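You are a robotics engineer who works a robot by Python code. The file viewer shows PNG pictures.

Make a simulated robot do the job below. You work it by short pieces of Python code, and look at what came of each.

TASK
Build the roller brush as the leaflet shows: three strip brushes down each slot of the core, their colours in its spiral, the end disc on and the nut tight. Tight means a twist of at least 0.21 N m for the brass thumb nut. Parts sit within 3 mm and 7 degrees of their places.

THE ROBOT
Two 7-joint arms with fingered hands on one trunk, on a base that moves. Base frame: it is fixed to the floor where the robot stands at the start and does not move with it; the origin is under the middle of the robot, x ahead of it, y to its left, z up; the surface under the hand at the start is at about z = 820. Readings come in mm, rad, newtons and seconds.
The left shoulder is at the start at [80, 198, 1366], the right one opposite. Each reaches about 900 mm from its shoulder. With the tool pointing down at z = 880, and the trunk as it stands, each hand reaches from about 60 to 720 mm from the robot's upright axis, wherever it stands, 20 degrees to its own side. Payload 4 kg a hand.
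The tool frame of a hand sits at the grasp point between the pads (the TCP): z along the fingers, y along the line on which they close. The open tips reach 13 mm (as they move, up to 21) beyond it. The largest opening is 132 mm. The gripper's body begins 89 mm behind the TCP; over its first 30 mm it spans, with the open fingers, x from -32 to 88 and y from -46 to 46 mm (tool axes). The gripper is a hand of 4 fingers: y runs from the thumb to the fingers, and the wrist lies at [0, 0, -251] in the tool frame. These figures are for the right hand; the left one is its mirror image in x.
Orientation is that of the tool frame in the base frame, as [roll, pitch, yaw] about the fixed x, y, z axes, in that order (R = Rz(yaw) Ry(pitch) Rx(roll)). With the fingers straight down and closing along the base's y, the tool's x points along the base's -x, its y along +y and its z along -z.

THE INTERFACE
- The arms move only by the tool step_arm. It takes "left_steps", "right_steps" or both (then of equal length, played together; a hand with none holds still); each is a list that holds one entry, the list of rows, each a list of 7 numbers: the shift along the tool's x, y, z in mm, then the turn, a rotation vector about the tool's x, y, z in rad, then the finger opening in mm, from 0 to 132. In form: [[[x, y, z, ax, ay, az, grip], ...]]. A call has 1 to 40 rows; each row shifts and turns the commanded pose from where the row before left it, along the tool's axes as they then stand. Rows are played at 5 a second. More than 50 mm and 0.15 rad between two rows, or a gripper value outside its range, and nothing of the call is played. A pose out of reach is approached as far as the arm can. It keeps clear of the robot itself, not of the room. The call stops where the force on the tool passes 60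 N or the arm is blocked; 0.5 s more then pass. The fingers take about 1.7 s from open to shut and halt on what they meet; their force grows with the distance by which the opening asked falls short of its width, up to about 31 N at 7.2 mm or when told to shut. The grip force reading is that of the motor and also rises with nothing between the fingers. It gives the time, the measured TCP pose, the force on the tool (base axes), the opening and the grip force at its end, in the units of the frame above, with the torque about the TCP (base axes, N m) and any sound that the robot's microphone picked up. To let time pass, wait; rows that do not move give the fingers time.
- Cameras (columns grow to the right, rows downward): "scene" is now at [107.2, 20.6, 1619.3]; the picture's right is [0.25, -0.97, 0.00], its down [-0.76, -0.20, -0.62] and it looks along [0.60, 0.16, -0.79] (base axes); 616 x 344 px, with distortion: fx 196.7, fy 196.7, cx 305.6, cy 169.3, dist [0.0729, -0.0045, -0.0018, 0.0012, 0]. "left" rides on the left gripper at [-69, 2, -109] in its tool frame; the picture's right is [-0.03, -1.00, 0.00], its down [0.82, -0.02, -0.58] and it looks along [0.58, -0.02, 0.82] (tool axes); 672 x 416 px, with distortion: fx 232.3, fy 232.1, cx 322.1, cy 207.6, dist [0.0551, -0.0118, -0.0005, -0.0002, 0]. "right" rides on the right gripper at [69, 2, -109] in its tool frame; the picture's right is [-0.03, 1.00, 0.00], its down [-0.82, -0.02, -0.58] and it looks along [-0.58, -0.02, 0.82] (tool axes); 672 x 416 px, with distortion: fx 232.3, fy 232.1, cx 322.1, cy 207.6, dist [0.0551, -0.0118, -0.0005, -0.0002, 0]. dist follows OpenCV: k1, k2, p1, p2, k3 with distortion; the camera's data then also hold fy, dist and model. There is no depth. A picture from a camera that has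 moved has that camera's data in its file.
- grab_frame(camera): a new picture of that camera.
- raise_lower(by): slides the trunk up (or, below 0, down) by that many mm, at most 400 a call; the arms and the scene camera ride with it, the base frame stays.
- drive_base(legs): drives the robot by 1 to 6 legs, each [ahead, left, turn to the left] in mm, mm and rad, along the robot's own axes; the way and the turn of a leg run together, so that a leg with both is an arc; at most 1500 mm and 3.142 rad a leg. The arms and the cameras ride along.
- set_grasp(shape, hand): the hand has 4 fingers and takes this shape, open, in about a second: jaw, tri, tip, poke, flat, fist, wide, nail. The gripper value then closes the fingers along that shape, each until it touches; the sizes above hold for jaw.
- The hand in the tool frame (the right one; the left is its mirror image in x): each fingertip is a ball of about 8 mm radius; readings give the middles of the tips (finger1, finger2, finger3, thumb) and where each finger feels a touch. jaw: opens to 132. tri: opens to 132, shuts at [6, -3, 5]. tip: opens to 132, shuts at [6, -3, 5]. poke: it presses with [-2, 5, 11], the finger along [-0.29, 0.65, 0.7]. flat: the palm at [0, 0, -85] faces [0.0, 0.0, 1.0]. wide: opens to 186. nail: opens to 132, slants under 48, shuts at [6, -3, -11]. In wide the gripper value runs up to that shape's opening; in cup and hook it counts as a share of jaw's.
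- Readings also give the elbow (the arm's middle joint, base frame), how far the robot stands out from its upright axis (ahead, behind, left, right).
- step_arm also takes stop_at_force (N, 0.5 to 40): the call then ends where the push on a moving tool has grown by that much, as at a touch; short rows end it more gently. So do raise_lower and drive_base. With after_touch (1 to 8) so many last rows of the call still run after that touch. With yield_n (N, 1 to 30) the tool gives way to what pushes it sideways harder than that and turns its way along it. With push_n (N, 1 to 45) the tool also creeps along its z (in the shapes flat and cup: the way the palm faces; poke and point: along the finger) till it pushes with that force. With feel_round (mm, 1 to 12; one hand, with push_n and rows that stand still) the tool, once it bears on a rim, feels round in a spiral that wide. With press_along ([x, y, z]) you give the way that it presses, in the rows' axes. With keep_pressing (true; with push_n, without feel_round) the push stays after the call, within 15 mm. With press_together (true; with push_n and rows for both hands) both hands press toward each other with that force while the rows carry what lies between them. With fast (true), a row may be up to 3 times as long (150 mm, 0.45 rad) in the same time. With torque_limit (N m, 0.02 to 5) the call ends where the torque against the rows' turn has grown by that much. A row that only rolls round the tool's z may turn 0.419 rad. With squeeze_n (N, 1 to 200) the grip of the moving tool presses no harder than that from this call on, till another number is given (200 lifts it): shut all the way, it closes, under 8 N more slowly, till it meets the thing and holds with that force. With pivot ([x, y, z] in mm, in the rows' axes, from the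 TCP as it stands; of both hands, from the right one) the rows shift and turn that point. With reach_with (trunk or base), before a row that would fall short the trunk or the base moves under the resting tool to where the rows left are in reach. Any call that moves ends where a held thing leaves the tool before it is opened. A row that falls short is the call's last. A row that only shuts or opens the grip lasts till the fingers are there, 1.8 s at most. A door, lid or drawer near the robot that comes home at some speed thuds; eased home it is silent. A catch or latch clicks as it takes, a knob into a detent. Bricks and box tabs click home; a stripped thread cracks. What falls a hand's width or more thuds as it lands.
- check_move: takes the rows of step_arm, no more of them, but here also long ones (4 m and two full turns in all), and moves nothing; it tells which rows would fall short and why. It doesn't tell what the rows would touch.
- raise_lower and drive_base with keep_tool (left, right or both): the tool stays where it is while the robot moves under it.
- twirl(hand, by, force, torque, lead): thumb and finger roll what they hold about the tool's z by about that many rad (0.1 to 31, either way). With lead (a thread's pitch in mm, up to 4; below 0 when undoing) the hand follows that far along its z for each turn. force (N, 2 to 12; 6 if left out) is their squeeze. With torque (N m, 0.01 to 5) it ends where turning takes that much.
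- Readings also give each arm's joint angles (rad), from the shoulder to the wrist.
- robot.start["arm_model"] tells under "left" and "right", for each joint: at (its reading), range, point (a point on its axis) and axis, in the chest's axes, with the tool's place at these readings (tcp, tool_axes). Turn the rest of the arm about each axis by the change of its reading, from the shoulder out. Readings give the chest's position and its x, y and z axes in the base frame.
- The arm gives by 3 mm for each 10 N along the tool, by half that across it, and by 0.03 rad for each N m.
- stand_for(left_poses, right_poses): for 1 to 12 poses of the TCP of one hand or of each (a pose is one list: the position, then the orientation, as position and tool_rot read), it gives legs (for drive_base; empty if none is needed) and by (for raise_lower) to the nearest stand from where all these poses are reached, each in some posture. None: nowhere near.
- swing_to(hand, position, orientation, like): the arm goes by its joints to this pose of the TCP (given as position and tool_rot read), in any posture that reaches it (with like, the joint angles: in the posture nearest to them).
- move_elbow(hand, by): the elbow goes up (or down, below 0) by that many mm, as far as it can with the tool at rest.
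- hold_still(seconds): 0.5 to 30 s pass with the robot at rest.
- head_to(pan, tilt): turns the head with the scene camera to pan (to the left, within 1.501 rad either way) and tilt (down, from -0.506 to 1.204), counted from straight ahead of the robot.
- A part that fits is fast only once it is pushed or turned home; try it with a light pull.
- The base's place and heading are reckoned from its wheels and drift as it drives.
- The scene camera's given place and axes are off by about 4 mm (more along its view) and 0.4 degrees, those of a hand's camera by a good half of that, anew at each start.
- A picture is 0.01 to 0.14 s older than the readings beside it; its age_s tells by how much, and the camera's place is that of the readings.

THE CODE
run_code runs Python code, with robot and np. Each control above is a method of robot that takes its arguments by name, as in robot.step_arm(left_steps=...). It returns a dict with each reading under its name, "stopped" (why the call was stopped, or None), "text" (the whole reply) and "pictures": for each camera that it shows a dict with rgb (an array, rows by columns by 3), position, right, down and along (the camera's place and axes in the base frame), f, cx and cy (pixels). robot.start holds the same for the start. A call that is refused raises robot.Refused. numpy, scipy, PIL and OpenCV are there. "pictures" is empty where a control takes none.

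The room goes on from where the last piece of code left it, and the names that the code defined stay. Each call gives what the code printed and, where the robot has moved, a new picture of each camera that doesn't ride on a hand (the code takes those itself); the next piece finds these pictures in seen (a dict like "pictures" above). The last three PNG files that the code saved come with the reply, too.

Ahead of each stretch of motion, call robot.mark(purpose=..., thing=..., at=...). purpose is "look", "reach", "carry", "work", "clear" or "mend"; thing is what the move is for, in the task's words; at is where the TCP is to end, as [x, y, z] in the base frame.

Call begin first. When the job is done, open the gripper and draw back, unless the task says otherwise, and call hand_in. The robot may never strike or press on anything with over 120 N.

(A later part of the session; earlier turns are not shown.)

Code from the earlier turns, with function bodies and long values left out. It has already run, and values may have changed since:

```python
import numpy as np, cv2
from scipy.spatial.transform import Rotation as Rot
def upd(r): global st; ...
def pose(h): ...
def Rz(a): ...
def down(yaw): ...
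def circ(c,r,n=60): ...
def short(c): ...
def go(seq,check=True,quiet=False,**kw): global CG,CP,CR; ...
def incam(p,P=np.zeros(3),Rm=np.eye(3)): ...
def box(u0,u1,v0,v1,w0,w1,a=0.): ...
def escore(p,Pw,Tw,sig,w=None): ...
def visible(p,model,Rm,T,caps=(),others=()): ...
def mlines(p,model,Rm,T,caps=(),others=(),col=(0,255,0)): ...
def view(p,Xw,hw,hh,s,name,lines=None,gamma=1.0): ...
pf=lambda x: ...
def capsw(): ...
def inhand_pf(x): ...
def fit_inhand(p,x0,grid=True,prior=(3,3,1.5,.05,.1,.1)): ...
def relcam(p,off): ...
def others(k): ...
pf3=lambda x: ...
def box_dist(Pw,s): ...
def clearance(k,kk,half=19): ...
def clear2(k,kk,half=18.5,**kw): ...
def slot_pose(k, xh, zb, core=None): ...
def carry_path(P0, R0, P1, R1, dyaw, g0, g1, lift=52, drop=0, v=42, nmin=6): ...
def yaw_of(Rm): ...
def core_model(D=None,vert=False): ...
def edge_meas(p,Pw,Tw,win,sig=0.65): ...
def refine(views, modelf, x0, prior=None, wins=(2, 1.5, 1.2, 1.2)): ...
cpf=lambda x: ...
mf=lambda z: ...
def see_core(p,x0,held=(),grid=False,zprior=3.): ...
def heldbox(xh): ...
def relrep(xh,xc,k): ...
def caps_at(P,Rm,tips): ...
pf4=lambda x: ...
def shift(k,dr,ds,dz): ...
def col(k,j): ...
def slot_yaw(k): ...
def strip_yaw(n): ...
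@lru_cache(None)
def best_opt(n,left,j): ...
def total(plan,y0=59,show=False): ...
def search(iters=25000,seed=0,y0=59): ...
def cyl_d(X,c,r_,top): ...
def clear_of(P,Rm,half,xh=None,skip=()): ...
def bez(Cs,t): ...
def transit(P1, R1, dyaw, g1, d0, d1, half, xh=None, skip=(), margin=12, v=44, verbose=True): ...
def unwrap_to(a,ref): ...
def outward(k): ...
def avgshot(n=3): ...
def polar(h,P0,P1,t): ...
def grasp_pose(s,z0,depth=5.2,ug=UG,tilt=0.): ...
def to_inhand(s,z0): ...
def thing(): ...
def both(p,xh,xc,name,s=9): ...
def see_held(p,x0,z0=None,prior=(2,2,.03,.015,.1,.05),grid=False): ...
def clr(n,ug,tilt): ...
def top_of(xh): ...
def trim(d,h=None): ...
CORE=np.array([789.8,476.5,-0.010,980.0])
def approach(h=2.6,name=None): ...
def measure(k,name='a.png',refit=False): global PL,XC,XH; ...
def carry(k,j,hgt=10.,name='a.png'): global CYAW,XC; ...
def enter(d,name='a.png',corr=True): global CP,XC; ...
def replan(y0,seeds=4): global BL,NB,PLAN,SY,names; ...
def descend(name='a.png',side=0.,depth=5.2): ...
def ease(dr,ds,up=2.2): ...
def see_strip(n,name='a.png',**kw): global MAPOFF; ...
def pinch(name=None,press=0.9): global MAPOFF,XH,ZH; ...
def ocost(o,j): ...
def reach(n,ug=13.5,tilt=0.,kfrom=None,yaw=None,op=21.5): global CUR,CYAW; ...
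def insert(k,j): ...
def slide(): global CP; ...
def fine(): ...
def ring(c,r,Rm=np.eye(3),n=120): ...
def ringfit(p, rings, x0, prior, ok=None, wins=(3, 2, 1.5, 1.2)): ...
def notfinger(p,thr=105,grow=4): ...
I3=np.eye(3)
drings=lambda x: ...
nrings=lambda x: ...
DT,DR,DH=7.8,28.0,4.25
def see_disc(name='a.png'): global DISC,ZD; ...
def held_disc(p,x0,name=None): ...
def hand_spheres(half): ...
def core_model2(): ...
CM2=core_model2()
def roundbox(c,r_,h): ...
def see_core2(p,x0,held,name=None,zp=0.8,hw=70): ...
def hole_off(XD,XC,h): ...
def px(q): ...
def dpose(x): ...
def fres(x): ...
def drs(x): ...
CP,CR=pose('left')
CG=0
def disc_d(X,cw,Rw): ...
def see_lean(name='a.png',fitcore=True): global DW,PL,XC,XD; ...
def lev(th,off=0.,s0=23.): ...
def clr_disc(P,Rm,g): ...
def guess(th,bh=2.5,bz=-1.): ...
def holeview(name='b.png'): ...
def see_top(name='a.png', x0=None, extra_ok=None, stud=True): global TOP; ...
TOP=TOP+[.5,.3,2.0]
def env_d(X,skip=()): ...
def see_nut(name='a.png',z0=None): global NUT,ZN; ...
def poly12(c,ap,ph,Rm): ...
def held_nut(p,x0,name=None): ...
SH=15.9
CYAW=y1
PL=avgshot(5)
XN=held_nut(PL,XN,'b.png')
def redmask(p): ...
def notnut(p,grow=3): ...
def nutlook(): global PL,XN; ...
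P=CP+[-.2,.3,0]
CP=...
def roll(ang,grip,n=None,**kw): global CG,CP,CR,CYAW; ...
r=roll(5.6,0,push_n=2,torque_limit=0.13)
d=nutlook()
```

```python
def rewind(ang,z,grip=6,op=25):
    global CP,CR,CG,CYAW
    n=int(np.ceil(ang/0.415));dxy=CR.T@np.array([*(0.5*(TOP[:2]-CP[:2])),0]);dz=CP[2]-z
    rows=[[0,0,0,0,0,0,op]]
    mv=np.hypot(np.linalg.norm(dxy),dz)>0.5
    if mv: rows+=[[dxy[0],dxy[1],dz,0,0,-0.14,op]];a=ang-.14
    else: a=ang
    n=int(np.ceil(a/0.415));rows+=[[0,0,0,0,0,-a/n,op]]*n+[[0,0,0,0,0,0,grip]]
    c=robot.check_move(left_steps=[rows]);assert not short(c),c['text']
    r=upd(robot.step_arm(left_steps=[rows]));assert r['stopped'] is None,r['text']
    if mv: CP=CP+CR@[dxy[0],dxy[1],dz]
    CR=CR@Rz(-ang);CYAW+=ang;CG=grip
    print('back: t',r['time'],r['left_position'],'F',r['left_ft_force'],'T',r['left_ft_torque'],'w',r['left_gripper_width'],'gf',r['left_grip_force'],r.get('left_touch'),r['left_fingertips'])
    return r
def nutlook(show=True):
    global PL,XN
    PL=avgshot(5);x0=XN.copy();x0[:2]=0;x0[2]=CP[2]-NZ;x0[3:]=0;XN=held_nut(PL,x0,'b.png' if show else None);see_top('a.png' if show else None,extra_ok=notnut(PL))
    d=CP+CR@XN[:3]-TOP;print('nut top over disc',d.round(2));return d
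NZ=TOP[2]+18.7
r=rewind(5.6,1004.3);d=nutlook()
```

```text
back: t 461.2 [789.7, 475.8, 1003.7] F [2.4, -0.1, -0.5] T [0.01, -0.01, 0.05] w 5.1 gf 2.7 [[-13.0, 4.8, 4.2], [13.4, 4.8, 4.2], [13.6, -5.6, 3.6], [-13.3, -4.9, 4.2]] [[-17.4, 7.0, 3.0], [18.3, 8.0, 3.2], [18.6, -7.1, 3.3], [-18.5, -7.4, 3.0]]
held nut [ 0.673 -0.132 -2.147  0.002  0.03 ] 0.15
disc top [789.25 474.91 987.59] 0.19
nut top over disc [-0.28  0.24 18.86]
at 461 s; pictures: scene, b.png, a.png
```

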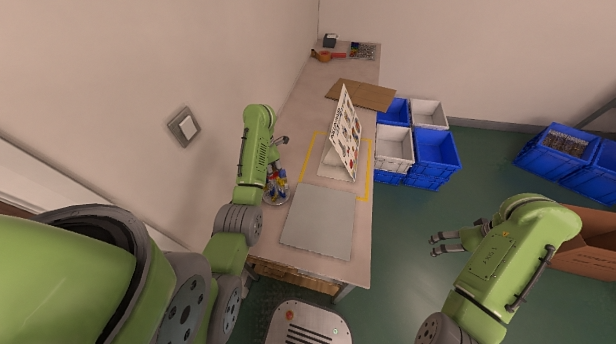

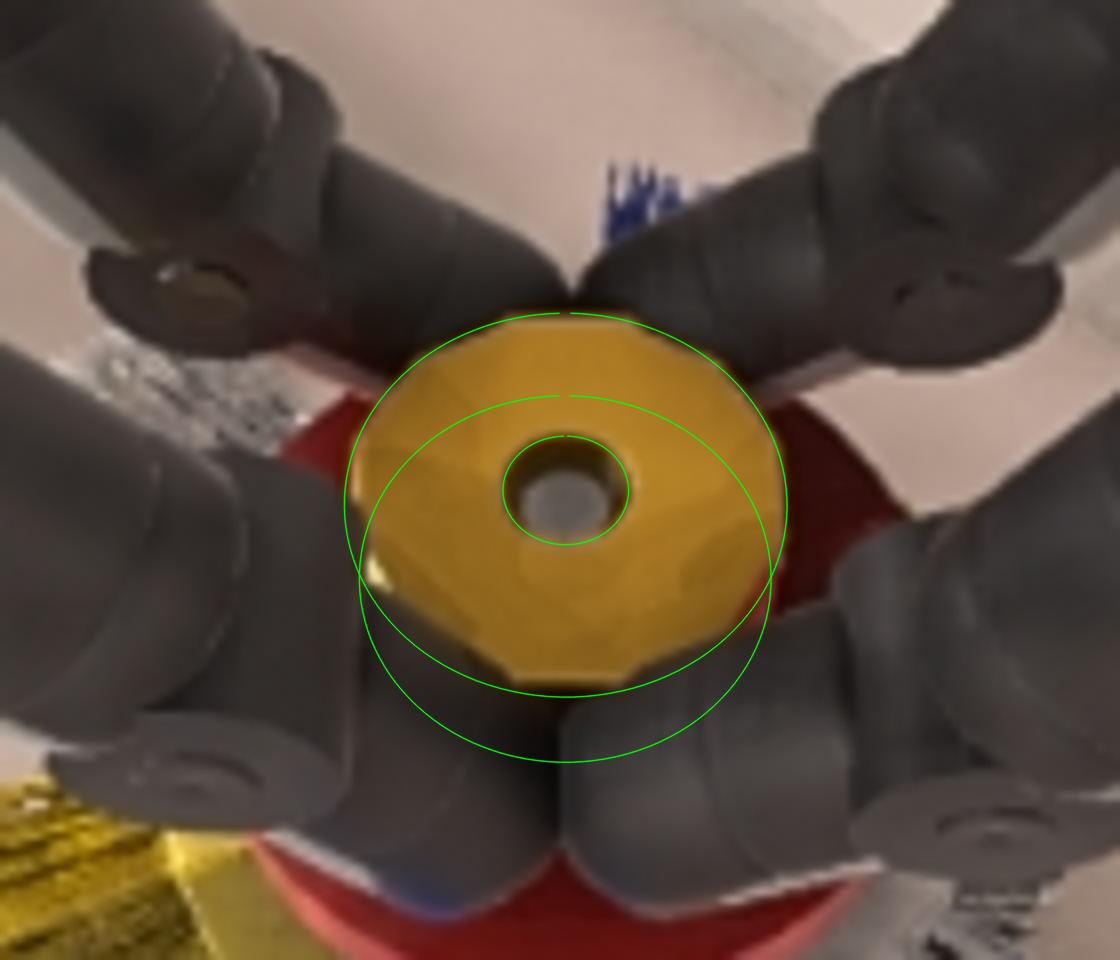

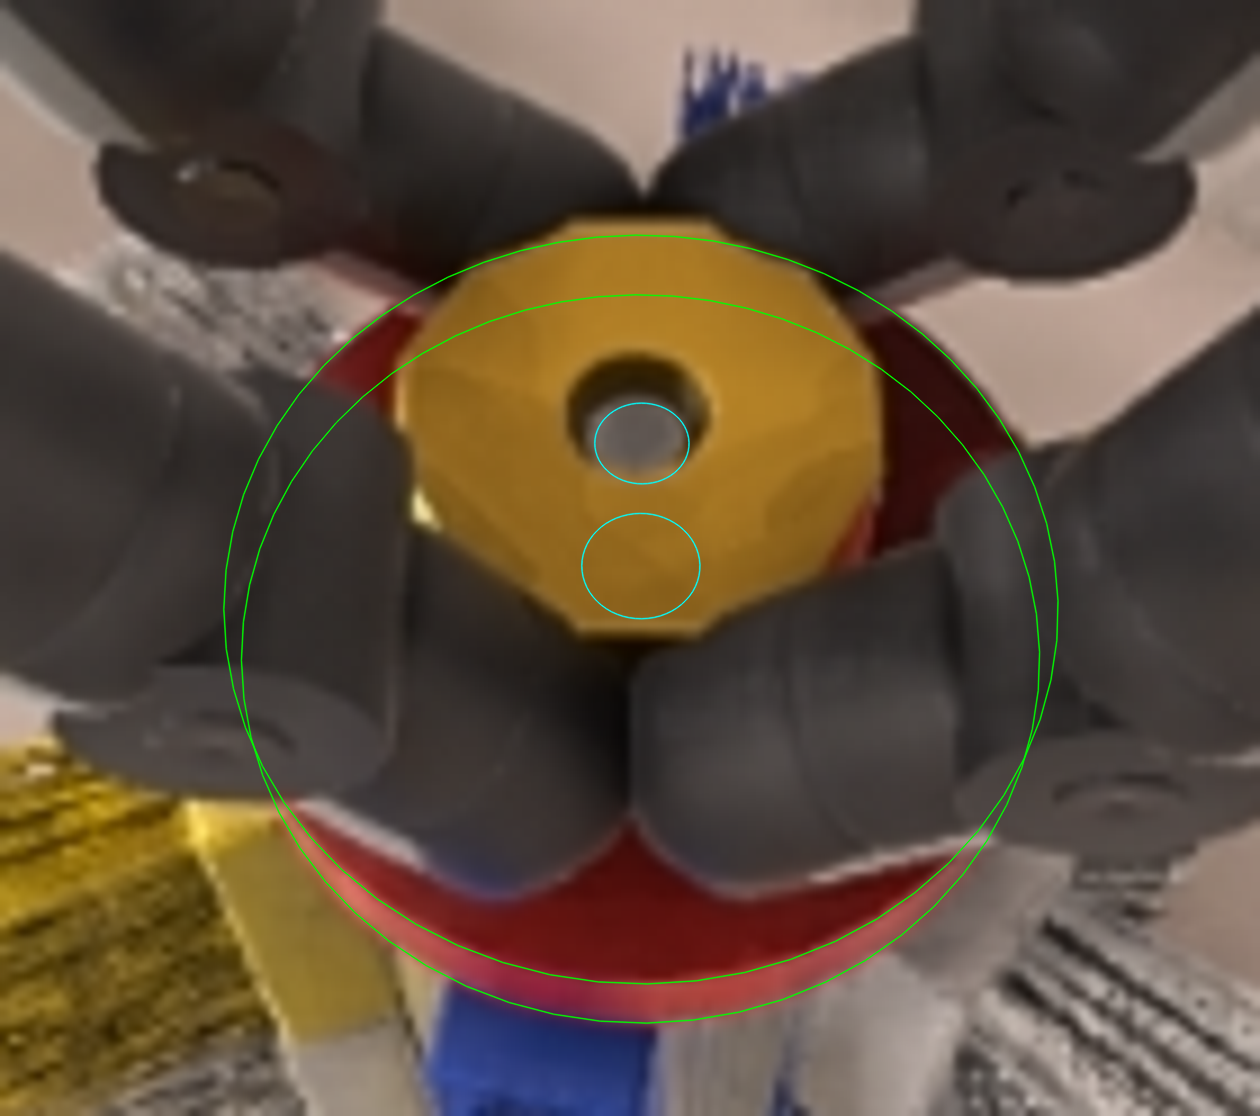

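```python
H=[d[2]]
for i in range(2):
    r=roll(5.6,6,push_n=1.5,torque_limit=0.13);NZ=TOP[2]+H[-1]-1.1;d=nutlook();H.append(d[2])
    if r['stopped'] is not None: break
    r=rewind(5.6,TOP[2]+max(15.4,d[2]-2.2))
print(np.round(H,2))
```

```text
t 464.5 pos [ 788.9  476.6 1001.3] yaw -71 rot err [-2. -1. -6.] F [-0.1, 0.1, -0.4] T [0.04, 0.02, 0.01] w 5.0 gf 1.0 q7 -2.501 [0.349, -5.934]
held nut [-0.108 -0.073 -4.218 -0.097 -0.054] 0.46
disc top [789.67 474.83 987.08] 0.33
nut top over disc [-0.84 -0.49 19.04]
back: t 469.8 [789.0, 475.2, 1002.4] F [0.9, 0.4, 0.5] T [0.0, -0.04, 0.02] w 5.9 gf 7.9 [[-11.6, 5.0, 3.8], [12.3, 7.1, 3.3], [12.6, -6.1, 3.9], [-11.6, -7.2, 4.7]] [[-17.9, 9.9, 3.8], [17.7, 8.6, 4.3], [17.0, -9.3, 5.3], [-17.4, -8.4, 4.5]]
t 473.1 pos [ 788.7  476.4 1002.3] yaw -71 rot err [2. 0. 0.] F [1.4, -0.2, 1.4] T [-0.03, -0.01, -0.01] w 2.6 gf 0.9 q7 -2.51 [0.524, -5.934]
held nut [ 1.492 -0.074 -0.512 -0.133 -0.036] 0.5
disc top [790.25 475.16 987.91] 0.32
nut top over disc [-1.54  0.87 15.51]
back: t 478.8 [789.3, 476.1, 1001.8] F [2.0, 1.4, 0.0] T [-0.01, -0.03, 0.01] w 6.1 gf 4.8 [[-12.6, 3.8, 3.6], [12.3, 3.4, 2.9], [13.1, -4.3, 3.1], [-13.1, -4.7, 3.0]] [[-18.1, 5.3, 3.0], [18.1, 6.0, 2.9], [18.1, -7.7, 2.9], [-18.9, -7.8, 2.8]]
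[18.86 19.04 15.51]
at 479 s; pictures: scene, b.png, a.png
```

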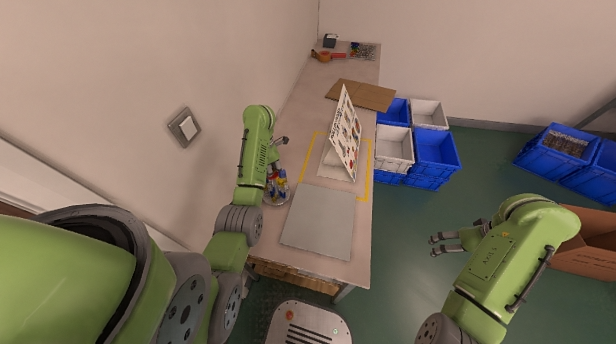

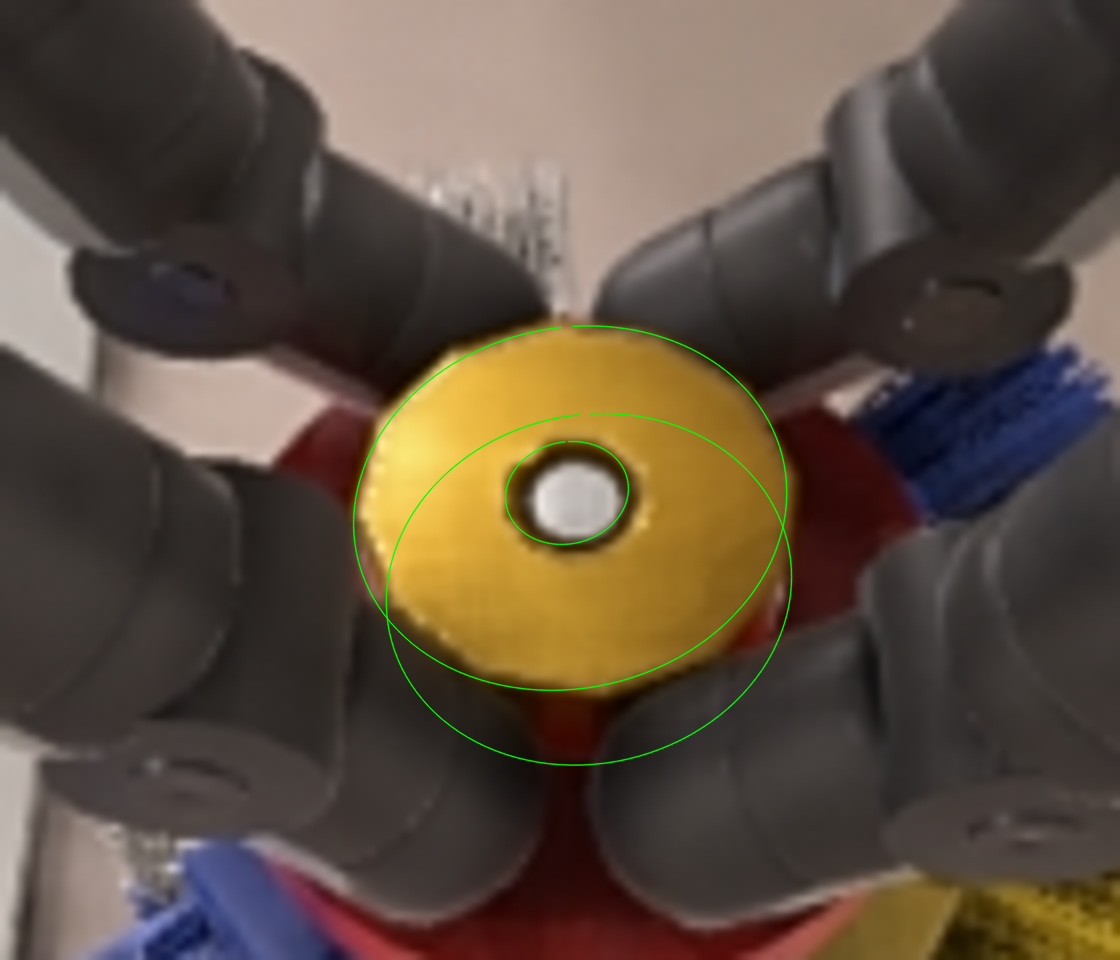

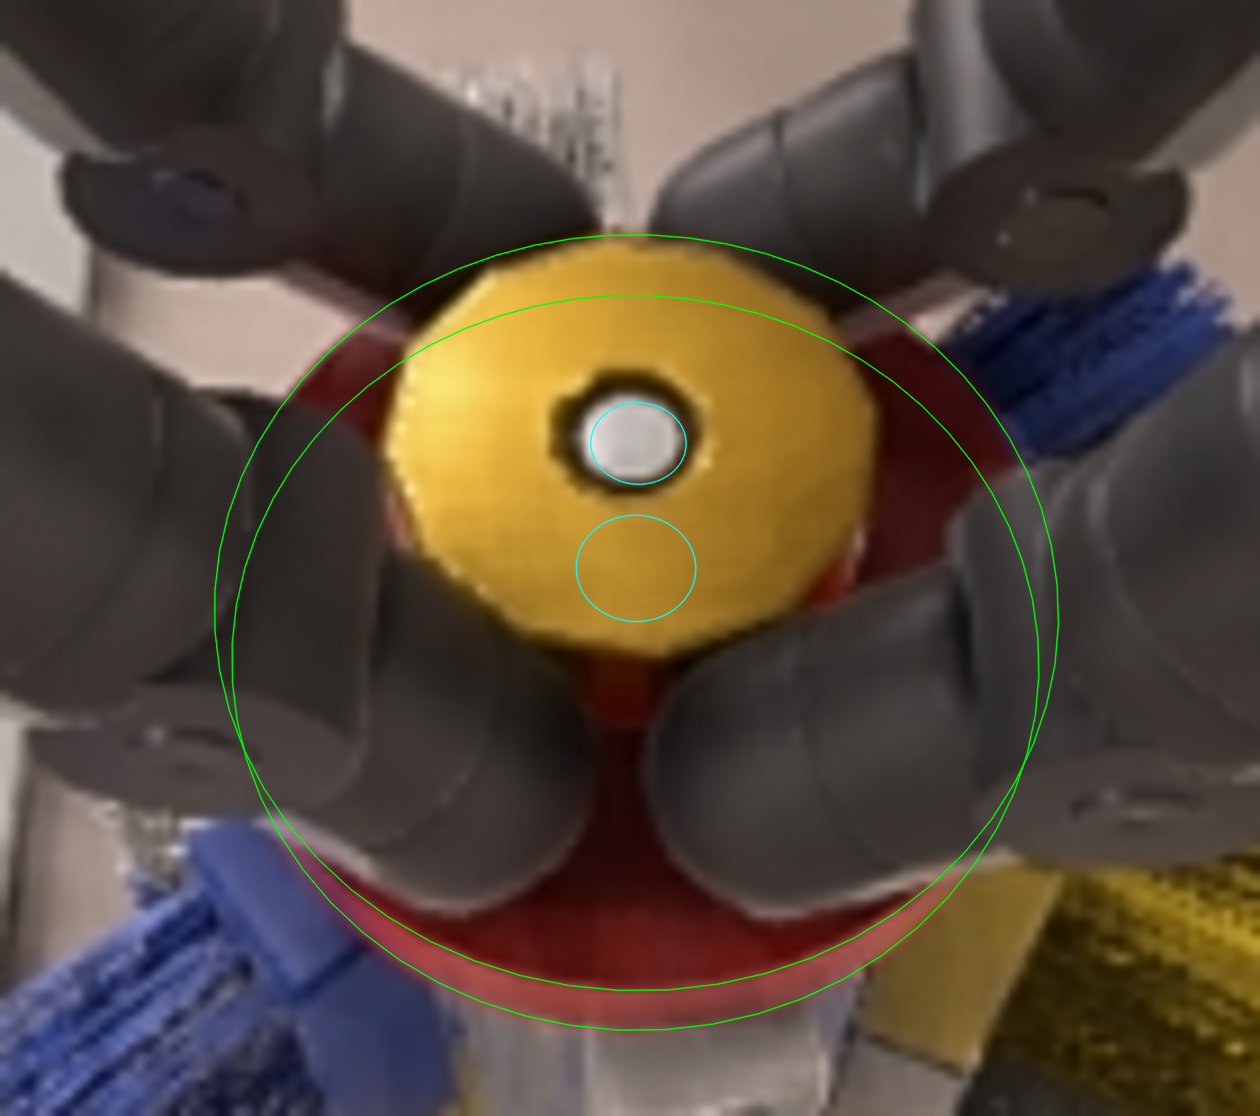

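```python
def nutlook(show=True):
    global PL,XN,NTOP
    PL=avgshot(5);XN=np.r_[CR.T@(np.array([*TOP[:2],TOP[2]+NTOP])-CP),0,0];see_top(None,extra_ok=notnut(PL))
    pw=incam(PL,CP,CR)
    rings=lambda x:[([x[0],x[1],TOP[2]+x[2]-.4],15.05,I3,'far'),([x[0],x[1],TOP[2]+x[2]-.4],14.6,I3,'near')]
    x,e=ringfit(pw,rings,[TOP[0],TOP[1],NTOP],[.15,.15,3],notfinger(pw,grow=1),wins=(3,2,1.5));NTOP=x[2];print('nut top over disc',round(NTOP,2),round(e,2))
    if show: view(pw,TOP+[0,0,8],70,62,9,'a.png',lines=[circ(TOP,DR),(circ(TOP+[0,0,SH],2.9),(0,255,255))]+[(circ(c,r_),(255,255,255)) for c,r_,_,_ in rings(x)])
NTOP=16.3;nutlook()
for i in range(2):
    r=roll(5.6,6,push_n=1.5,torque_limit=0.13);NTOP-=1.1;nutlook()
    if r['stopped'] is not None: break
    r=rewind(5.6,TOP[2]+15.2)
```

```text
disc top [789.2  475.49 988.09] 0.19
nut top over disc 17.06 0.33
t 482.0 pos [ 789.1  476.6 1001.4] yaw -71 rot err [-6. -2.  3.] F [-0.5, 0.6, 1.4] T [0.01, -0.03, 0.03] w 4.9 gf 1.1 q7 -2.506 [0.524, -5.934]
disc top [790.3  475.27 987.96] 0.26
nut top over disc 14.5 0.54
back: t 487.7 [787.7, 475.9, 1002.5] F [-0.3, 0.5, 1.0] T [0.0, 0.01, 0.0] w 5.7 gf 0.1 [[-11.9, 8.4, 6.6], [12.6, 8.1, 4.8], [11.2, -9.8, 4.2], None] [[-18.5, 10.9, 6.1], [17.9, 11.5, 5.7], [18.7, -10.5, 4.7], [-19.1, -11.0, 5.8]]
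t 491.0 pos [ 787.7  475.  1000.8] yaw -71 rot err [-6. -5.  0.] F [-0.8, 0.8, 4.2] T [-0.04, -0.07, 0.09] w 4.2 gf 0.1 q7 -2.534 [0.524, -5.934]
disc top [789.7  478.51 982.92] 0.31
nut top over disc 17.7 0.93
back: t 496.3 [788.6, 476.9, 1000.2] F [0.3, -0.4, 7.8] T [0.07, -0.08, 0.02] w 18.0 gf 5.6 [[-19.2, 13.0, 14.0], [18.3, 12.6, 14.1], [17.2, -12.2, 14.6], None] [[-17.1, 14.1, 4.4], [18.3, 13.6, 5.6], [17.6, -15.1, 4.8], [-17.6, -19.3, 5.9]]
at 496 s; pictures: scene, a.png
```

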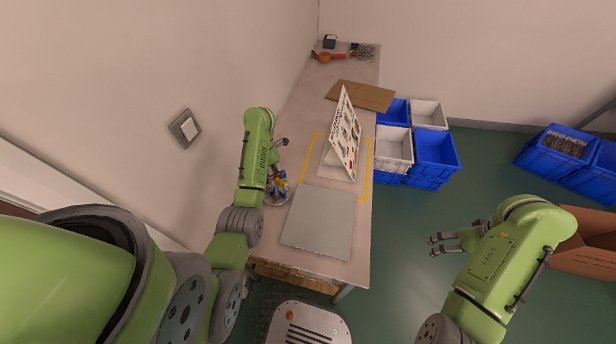

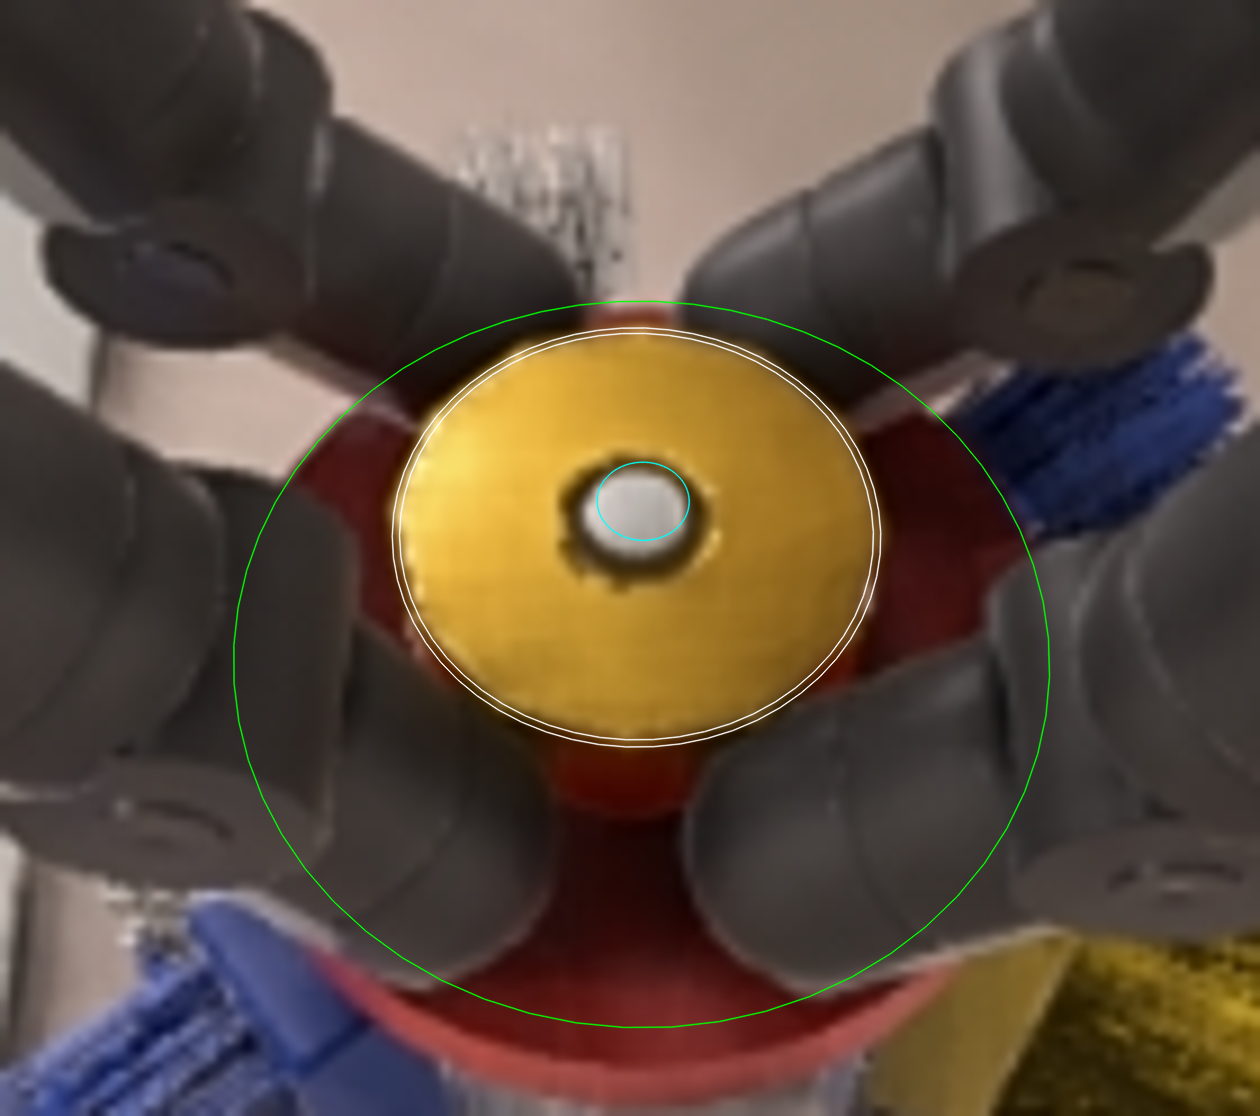

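```python
print(CP)
TOP=np.array([789.4,475.2,985.0]);NTOP=15.;nutlook()
pw=incam(PL,CP,CR);view(pw,TOP,200,130,3,'b.png',lines=mlines(pw,CM2,*cpf([TOP[0],TOP[1],CORE[2],TOP[2]-DT])))
```

```text
[789.86209191 476.80098364 998.12007489]
disc top [790.75 475.89 983.84] 0.22
nut top over disc 15.71 0.28
at 496 s; pictures: a.png, b.png
```

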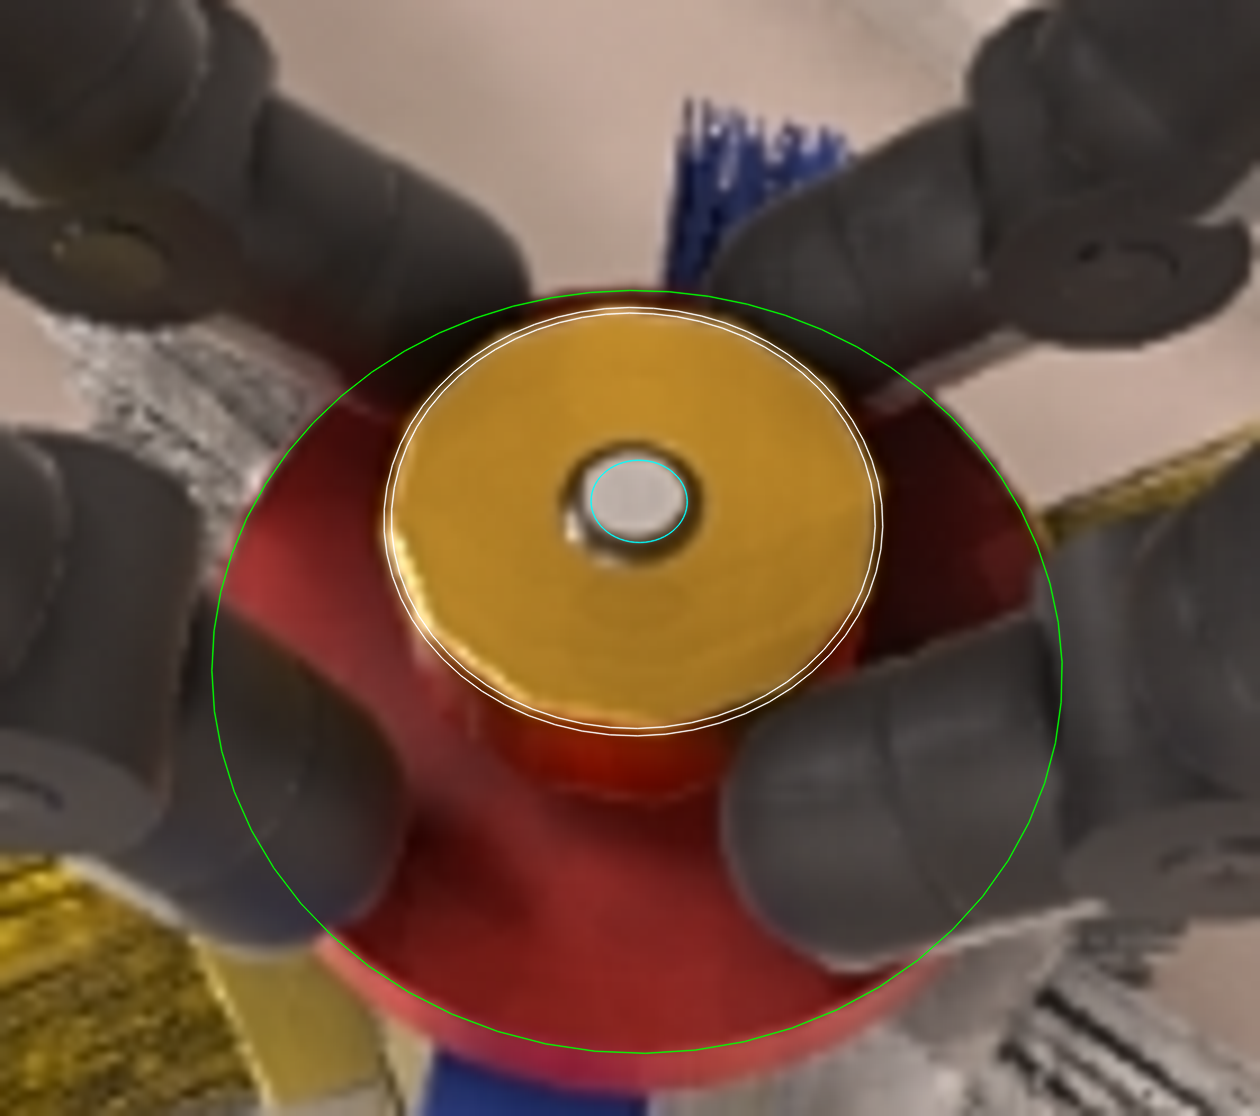

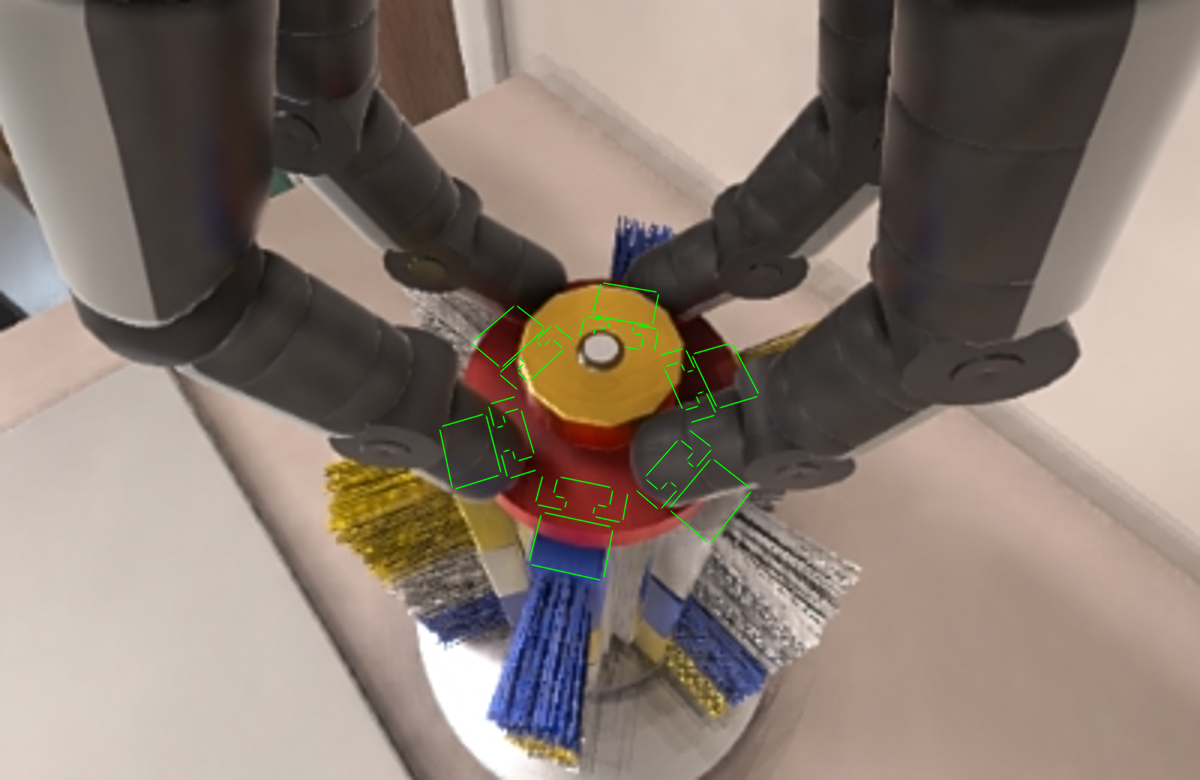

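```python
robot.mark(purpose='work',thing='brass thumb nut',at=[float(TOP[0]),float(TOP[1]),1001.])
P=np.array([789.6,475.5,1002.6])
r=go([(P,CR,18),(P,CR,0),(P-[0,0,1],CR,0)],check=False);print(r.get('left_touch'),r['left_fingertips'])
TOP=np.array([789.6,475.3,987.7])
def nutlook(show=True):
    global PL,XN,NTOP,TOP
    T0=TOP.copy();PL=avgshot(5);XN=np.r_[CR.T@(np.array([*TOP[:2],TOP[2]+NTOP])-CP),0,0]
    pw=incam(PL,CP,CR);nf=notfinger(pw,grow=4);nn=notnut(PL)
    x,e=ringfit(pw,lambda x:[(x[:3],DR,I3,'far'),(np.array(x[:3])-[0,0,DT],DR,I3,'near')],T0,[2,2,1.],lambda uv:nf(uv)&nn(uv),wins=(3,2,1.5,1.2));print('disc top',x.round(2),round(e,2));TOP=x
    rings=lambda x:[([x[0],x[1],TOP[2]+x[2]-.4],15.05,I3,'far'),([x[0],x[1],TOP[2]+x[2]-.4],14.6,I3,'near')]
    x,e=ringfit(pw,rings,[TOP[0],TOP[1],NTOP],[.15,.15,3],notfinger(pw,grow=1),wins=(3,2,1.5));NTOP=x[2];print('nut top over disc',round(NTOP,2),round(e,2))
    if show: view(pw,TOP+[0,0,8],70,62,9,'a.png',lines=[circ(TOP,DR),(circ(TOP+[0,0,SH],2.9),(0,255,255))]+[(circ(c,r_),(255,255,255)) for c,r_,_,_ in rings(x)])
r=roll(5.6,0,push_n=1.5,torque_limit=0.13);print(r.get('left_touch'),r['left_fingertips']);NTOP-=1.1;nutlook()
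```

```text
t 498.2 cmd [ 789.6  475.5 1001.6] err [-0.2  1.5 -2.5] [ 1. -2.  4.] F [3.0, -2.8, 0.0] T [-0.02, -0.04, 0.0] w 1.4 gf 13.8 q7 2.615
[[-13.1, 3.3, 4.5], [14.0, 1.4, 3.3], [13.7, -2.8, 3.3], [-13.7, -3.2, 2.7]] [[-17.6, 4.9, 4.3], [18.1, 2.5, 2.9], [17.8, -4.5, 4.6], [-18.7, -5.0, 2.5]]
t 499.4 pos [ 790.3  476.5 1000.4] yaw 209 rot err [-7. -4. -0.] F [1.6, 2.7, -1.2] T [0.07, 0.01, 0.12] w 0.0 gf 13.7 q7 1.979 [5.411, -1.222]
['stopped in row 4 (left hand): the torque grew by the amount asked; the commanded pose is now the measured one']
None [[-18.0, 4.9, 4.7], [17.3, 0.6, 2.8], [18.4, -4.3, 5.3], [-18.9, -1.6, 0.7]]
disc top [790.56 474.76 986.24] 0.2
nut top over disc 14.13 0.49
at 499 s; pictures: scene, a.png
```

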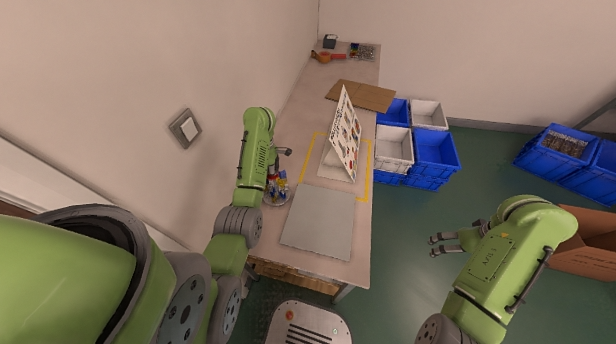

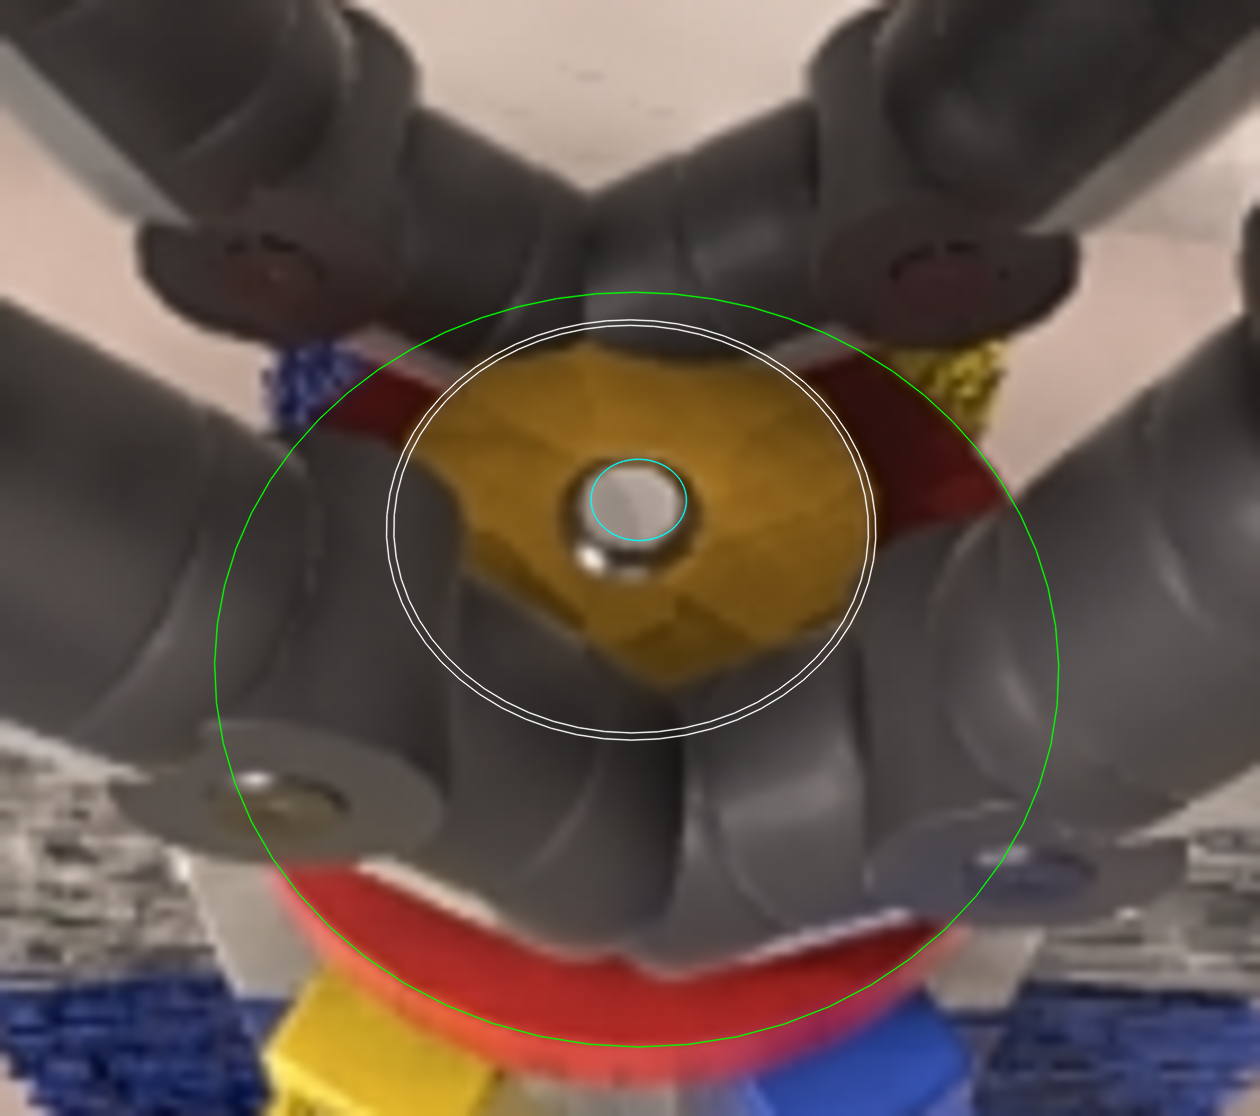

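```python
print([l for l in r['text'].split('\n') if 'touch' in l])
CP,CR=pose('left');CYAW=unwrap_to(yaw_of(CR),CYAW)
def twist(ang,step=.05,grip=0,pivot=None,hold=3,**kw):
    global CP,CR,CYAW
    n=int(round(ang/step));rows=[[0,0,0,0,0,ang/n,grip]]*n+[[0,0,0,0,0,0,grip]]*hold
    if pivot is not None: kw['pivot']=list(map(float,pivot))
    r=upd(robot.step_arm(left_steps=[rows],**kw));P,Rm=pose('left')
    if r['stopped'] is None:
        pv=np.zeros(3) if pivot is None else np.array(pivot,float);c=CP+CR@pv;CR=CR@Rz(ang);CP=c-CR@pv;CYAW-=ang
    else: CP,CR=P,Rm;CYAW=unwrap_to(yaw_of(CR),CYAW)
    F=np.array(r['left_ft_force']);T=np.array(r['left_ft_torque']);arm=np.zeros(3) if pivot is None else -(Rm@np.array(pivot,float))/1000
    print('t',r['time'],'pos',P.round(1),'yaw',round(np.degrees(CYAW),1),'F',F,'T',T,'Tz about nut',round((T+np.cross(arm,F))[2],3),'w',r['left_gripper_width'],'gf',r['left_grip_force'],'\n',r.get('left_touch'),r['left_fingertips'])
    print([l for l in r['text'].split('\n') if not l.startswith(('left_','right_','time','trunk','robot x','stands','chest','head pan','left joints allow')) or 'mean' in l])
    return r
r=twist(0.3,torque_limit=0.2)
PL=avgshot(4);view(incam(PL),[0,0,5],70,62,9,'a.png')
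```

```text
[]
t 502.9 pos [ 789.   476.6 1001.7] yaw 191.6 F [0.2 0.2 2.5] T [0.02 0.03 0.19] Tz about nut 0.19 w 0.0 gf 14.2 
 None [[-17.8, 5.5, 5.7], [18.0, -0.3, 3.1], [18.0, -7.3, 6.1], [-20.9, -0.4, 1.8]]
['left_mean force: [1.32, 0.57, 2.44]', 'right_mean force: [-0.11, 0.23, -0.06]']
at 503 s; pictures: scene, a.png
```

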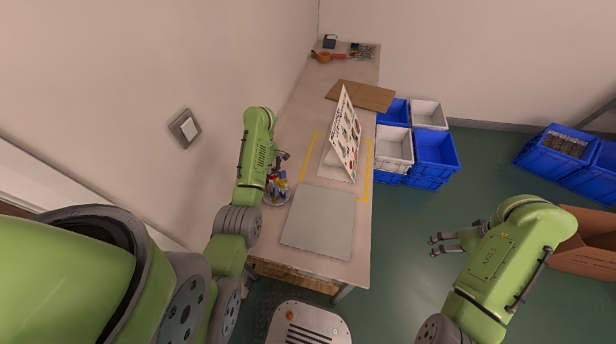

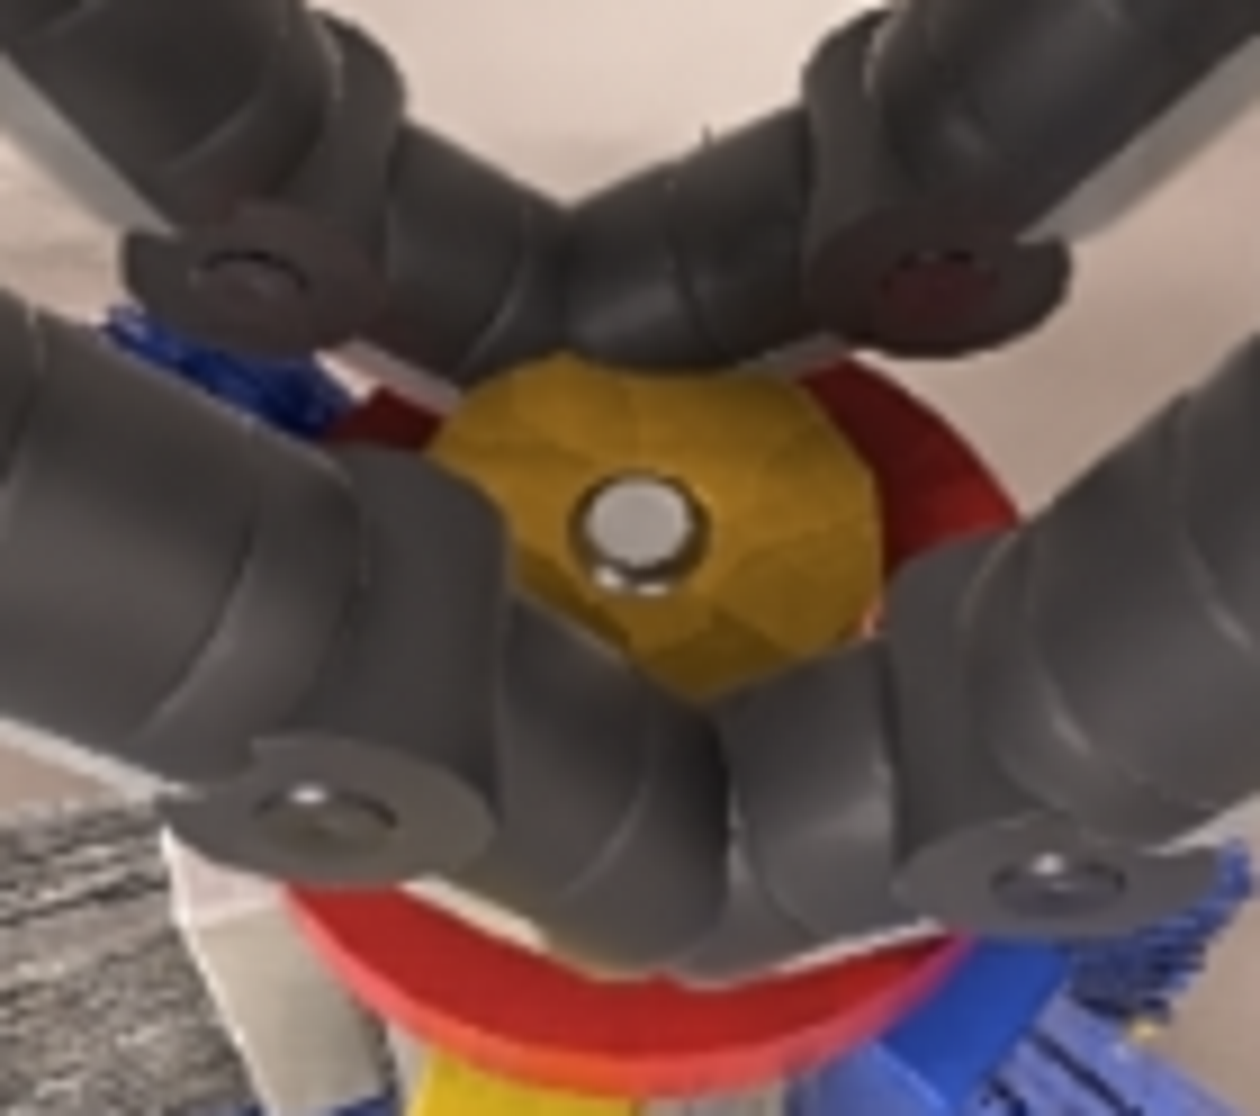

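```python
r=twist(0.3,torque_limit=0.15,hold=2)
PL=avgshot(4);view(incam(PL),[0,0,5],70,62,9,'a.png')
```

```text
t 504.6 pos [ 790.6  474.7 1003.6] yaw 174.4 F [1.4 0.8 5.3] T [-0.02 -0.06  0.19] Tz about nut 0.19 w 0.0 gf 13.9 
 [None, [16.7, -2.9, 5.0], None, None] [[-17.1, 7.3, 7.6], [18.4, -4.4, 1.0], [17.8, -8.6, 7.1], [-20.3, 1.4, 1.4]]
['left_mean force: [1.1, -0.15, 6.0]', 'right_mean force: [0.27, -0.07, 0.32]']
at 505 s; pictures: scene, a.png
```

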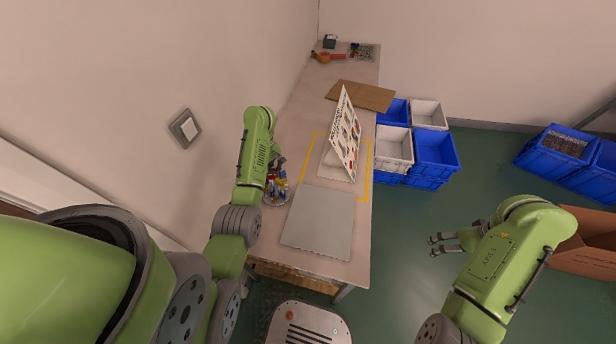

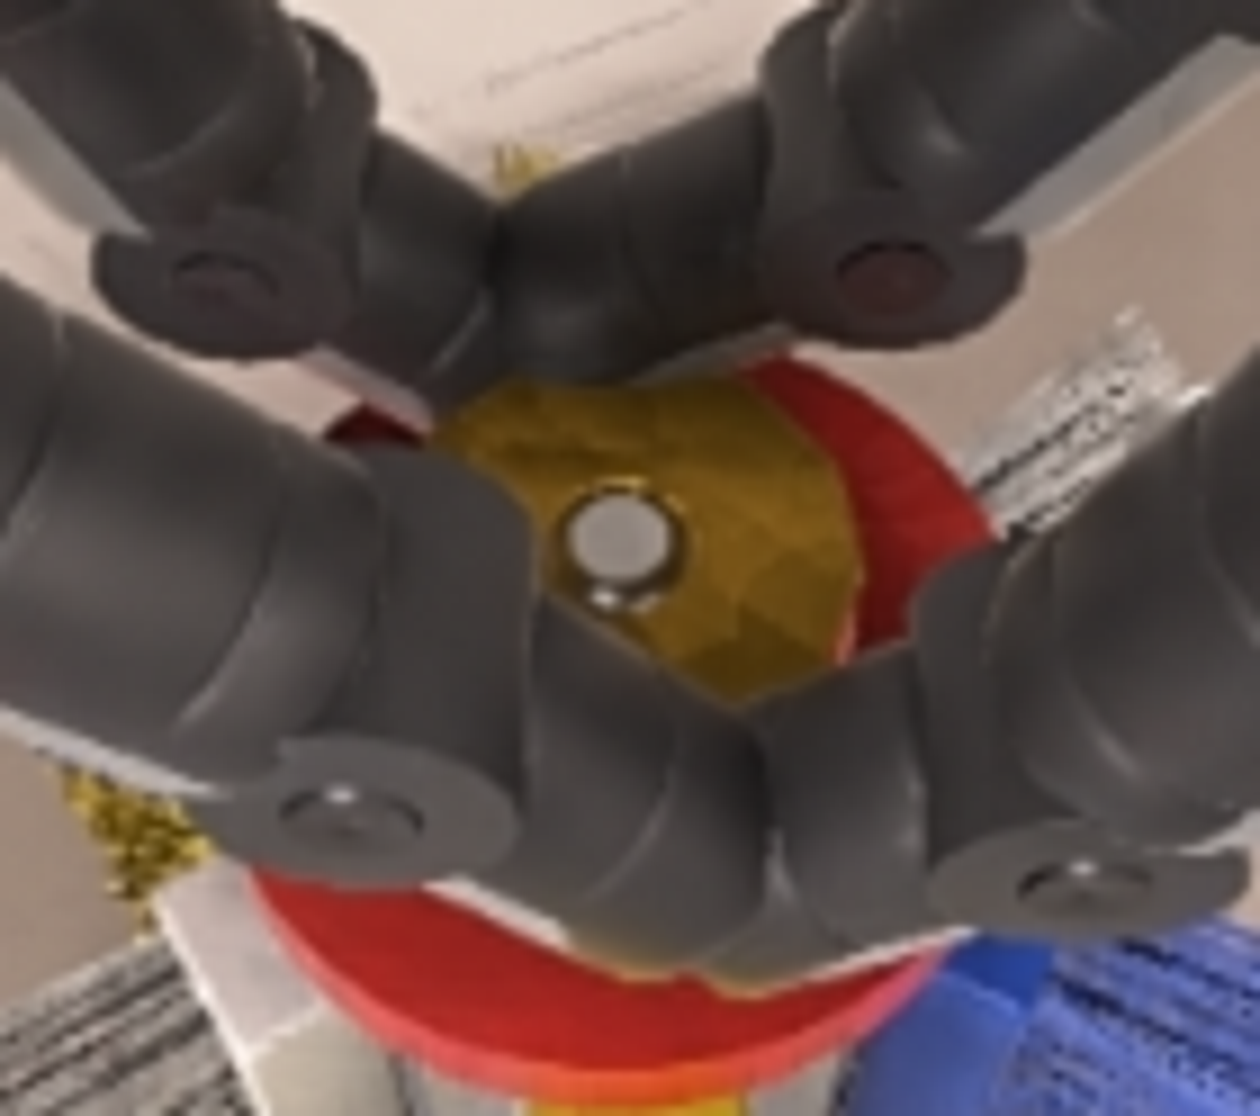

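```python
robot.mark(purpose='reach',thing='brass thumb nut',at=[float(TOP[0]+18),float(TOP[1]),1002.6])
R1=down(unwrap_to(yaw_of(CR),CYAW));AX=np.array([789.8,475.2,1002.8]);P1=AX+R1@[18,0,0];P0=CP.copy()
r=go([(P0+[0,0,1.5],R1,30),(P0+[0,0,1.5],R1,44),((P0+P1)/2+[0,0,1.5],R1,46),(P1+[0,0,.6]-R1@[3,0,0],R1,46),(P1,R1,46)]);print(r.get('left_touch'),r['left_fingertips'])
TOP=np.array([789.8,475.2,987.3]);NTOP=14.2;nutlook()
pw=incam(PL,CP,CR);held=[([box(-28,28,-7.5,7.5,0,8.,a) for a in np.arange(6)*np.pi/6],I3,TOP-[0,0,DT])]
view(pw,TOP,160,120,4,'b.png',lines=mlines(pw,CM2,*cpf([TOP[0],TOP[1],CORE[2],TOP[2]-DT]),others=held))
```

```text
t 507.0 cmd [ 807.7  473.5 1002.8] err [-0.9 -1.1 -0.7] [-1.  0. -6.] F [-0.3, 0.5, 0.9] T [0.02, -0.04, 0.02] w 46.6 gf 0.1 q7 1.424
None [[-17.9, 31.1, 4.9], [17.7, 30.8, 5.5], [18.1, -31.1, 4.9], [-17.6, -31.0, 5.4]]
disc top [790.96 475.96 985.87] 0.31
nut top over disc 12.51 0.49
at 507 s; pictures: scene, a.png, b.png
```

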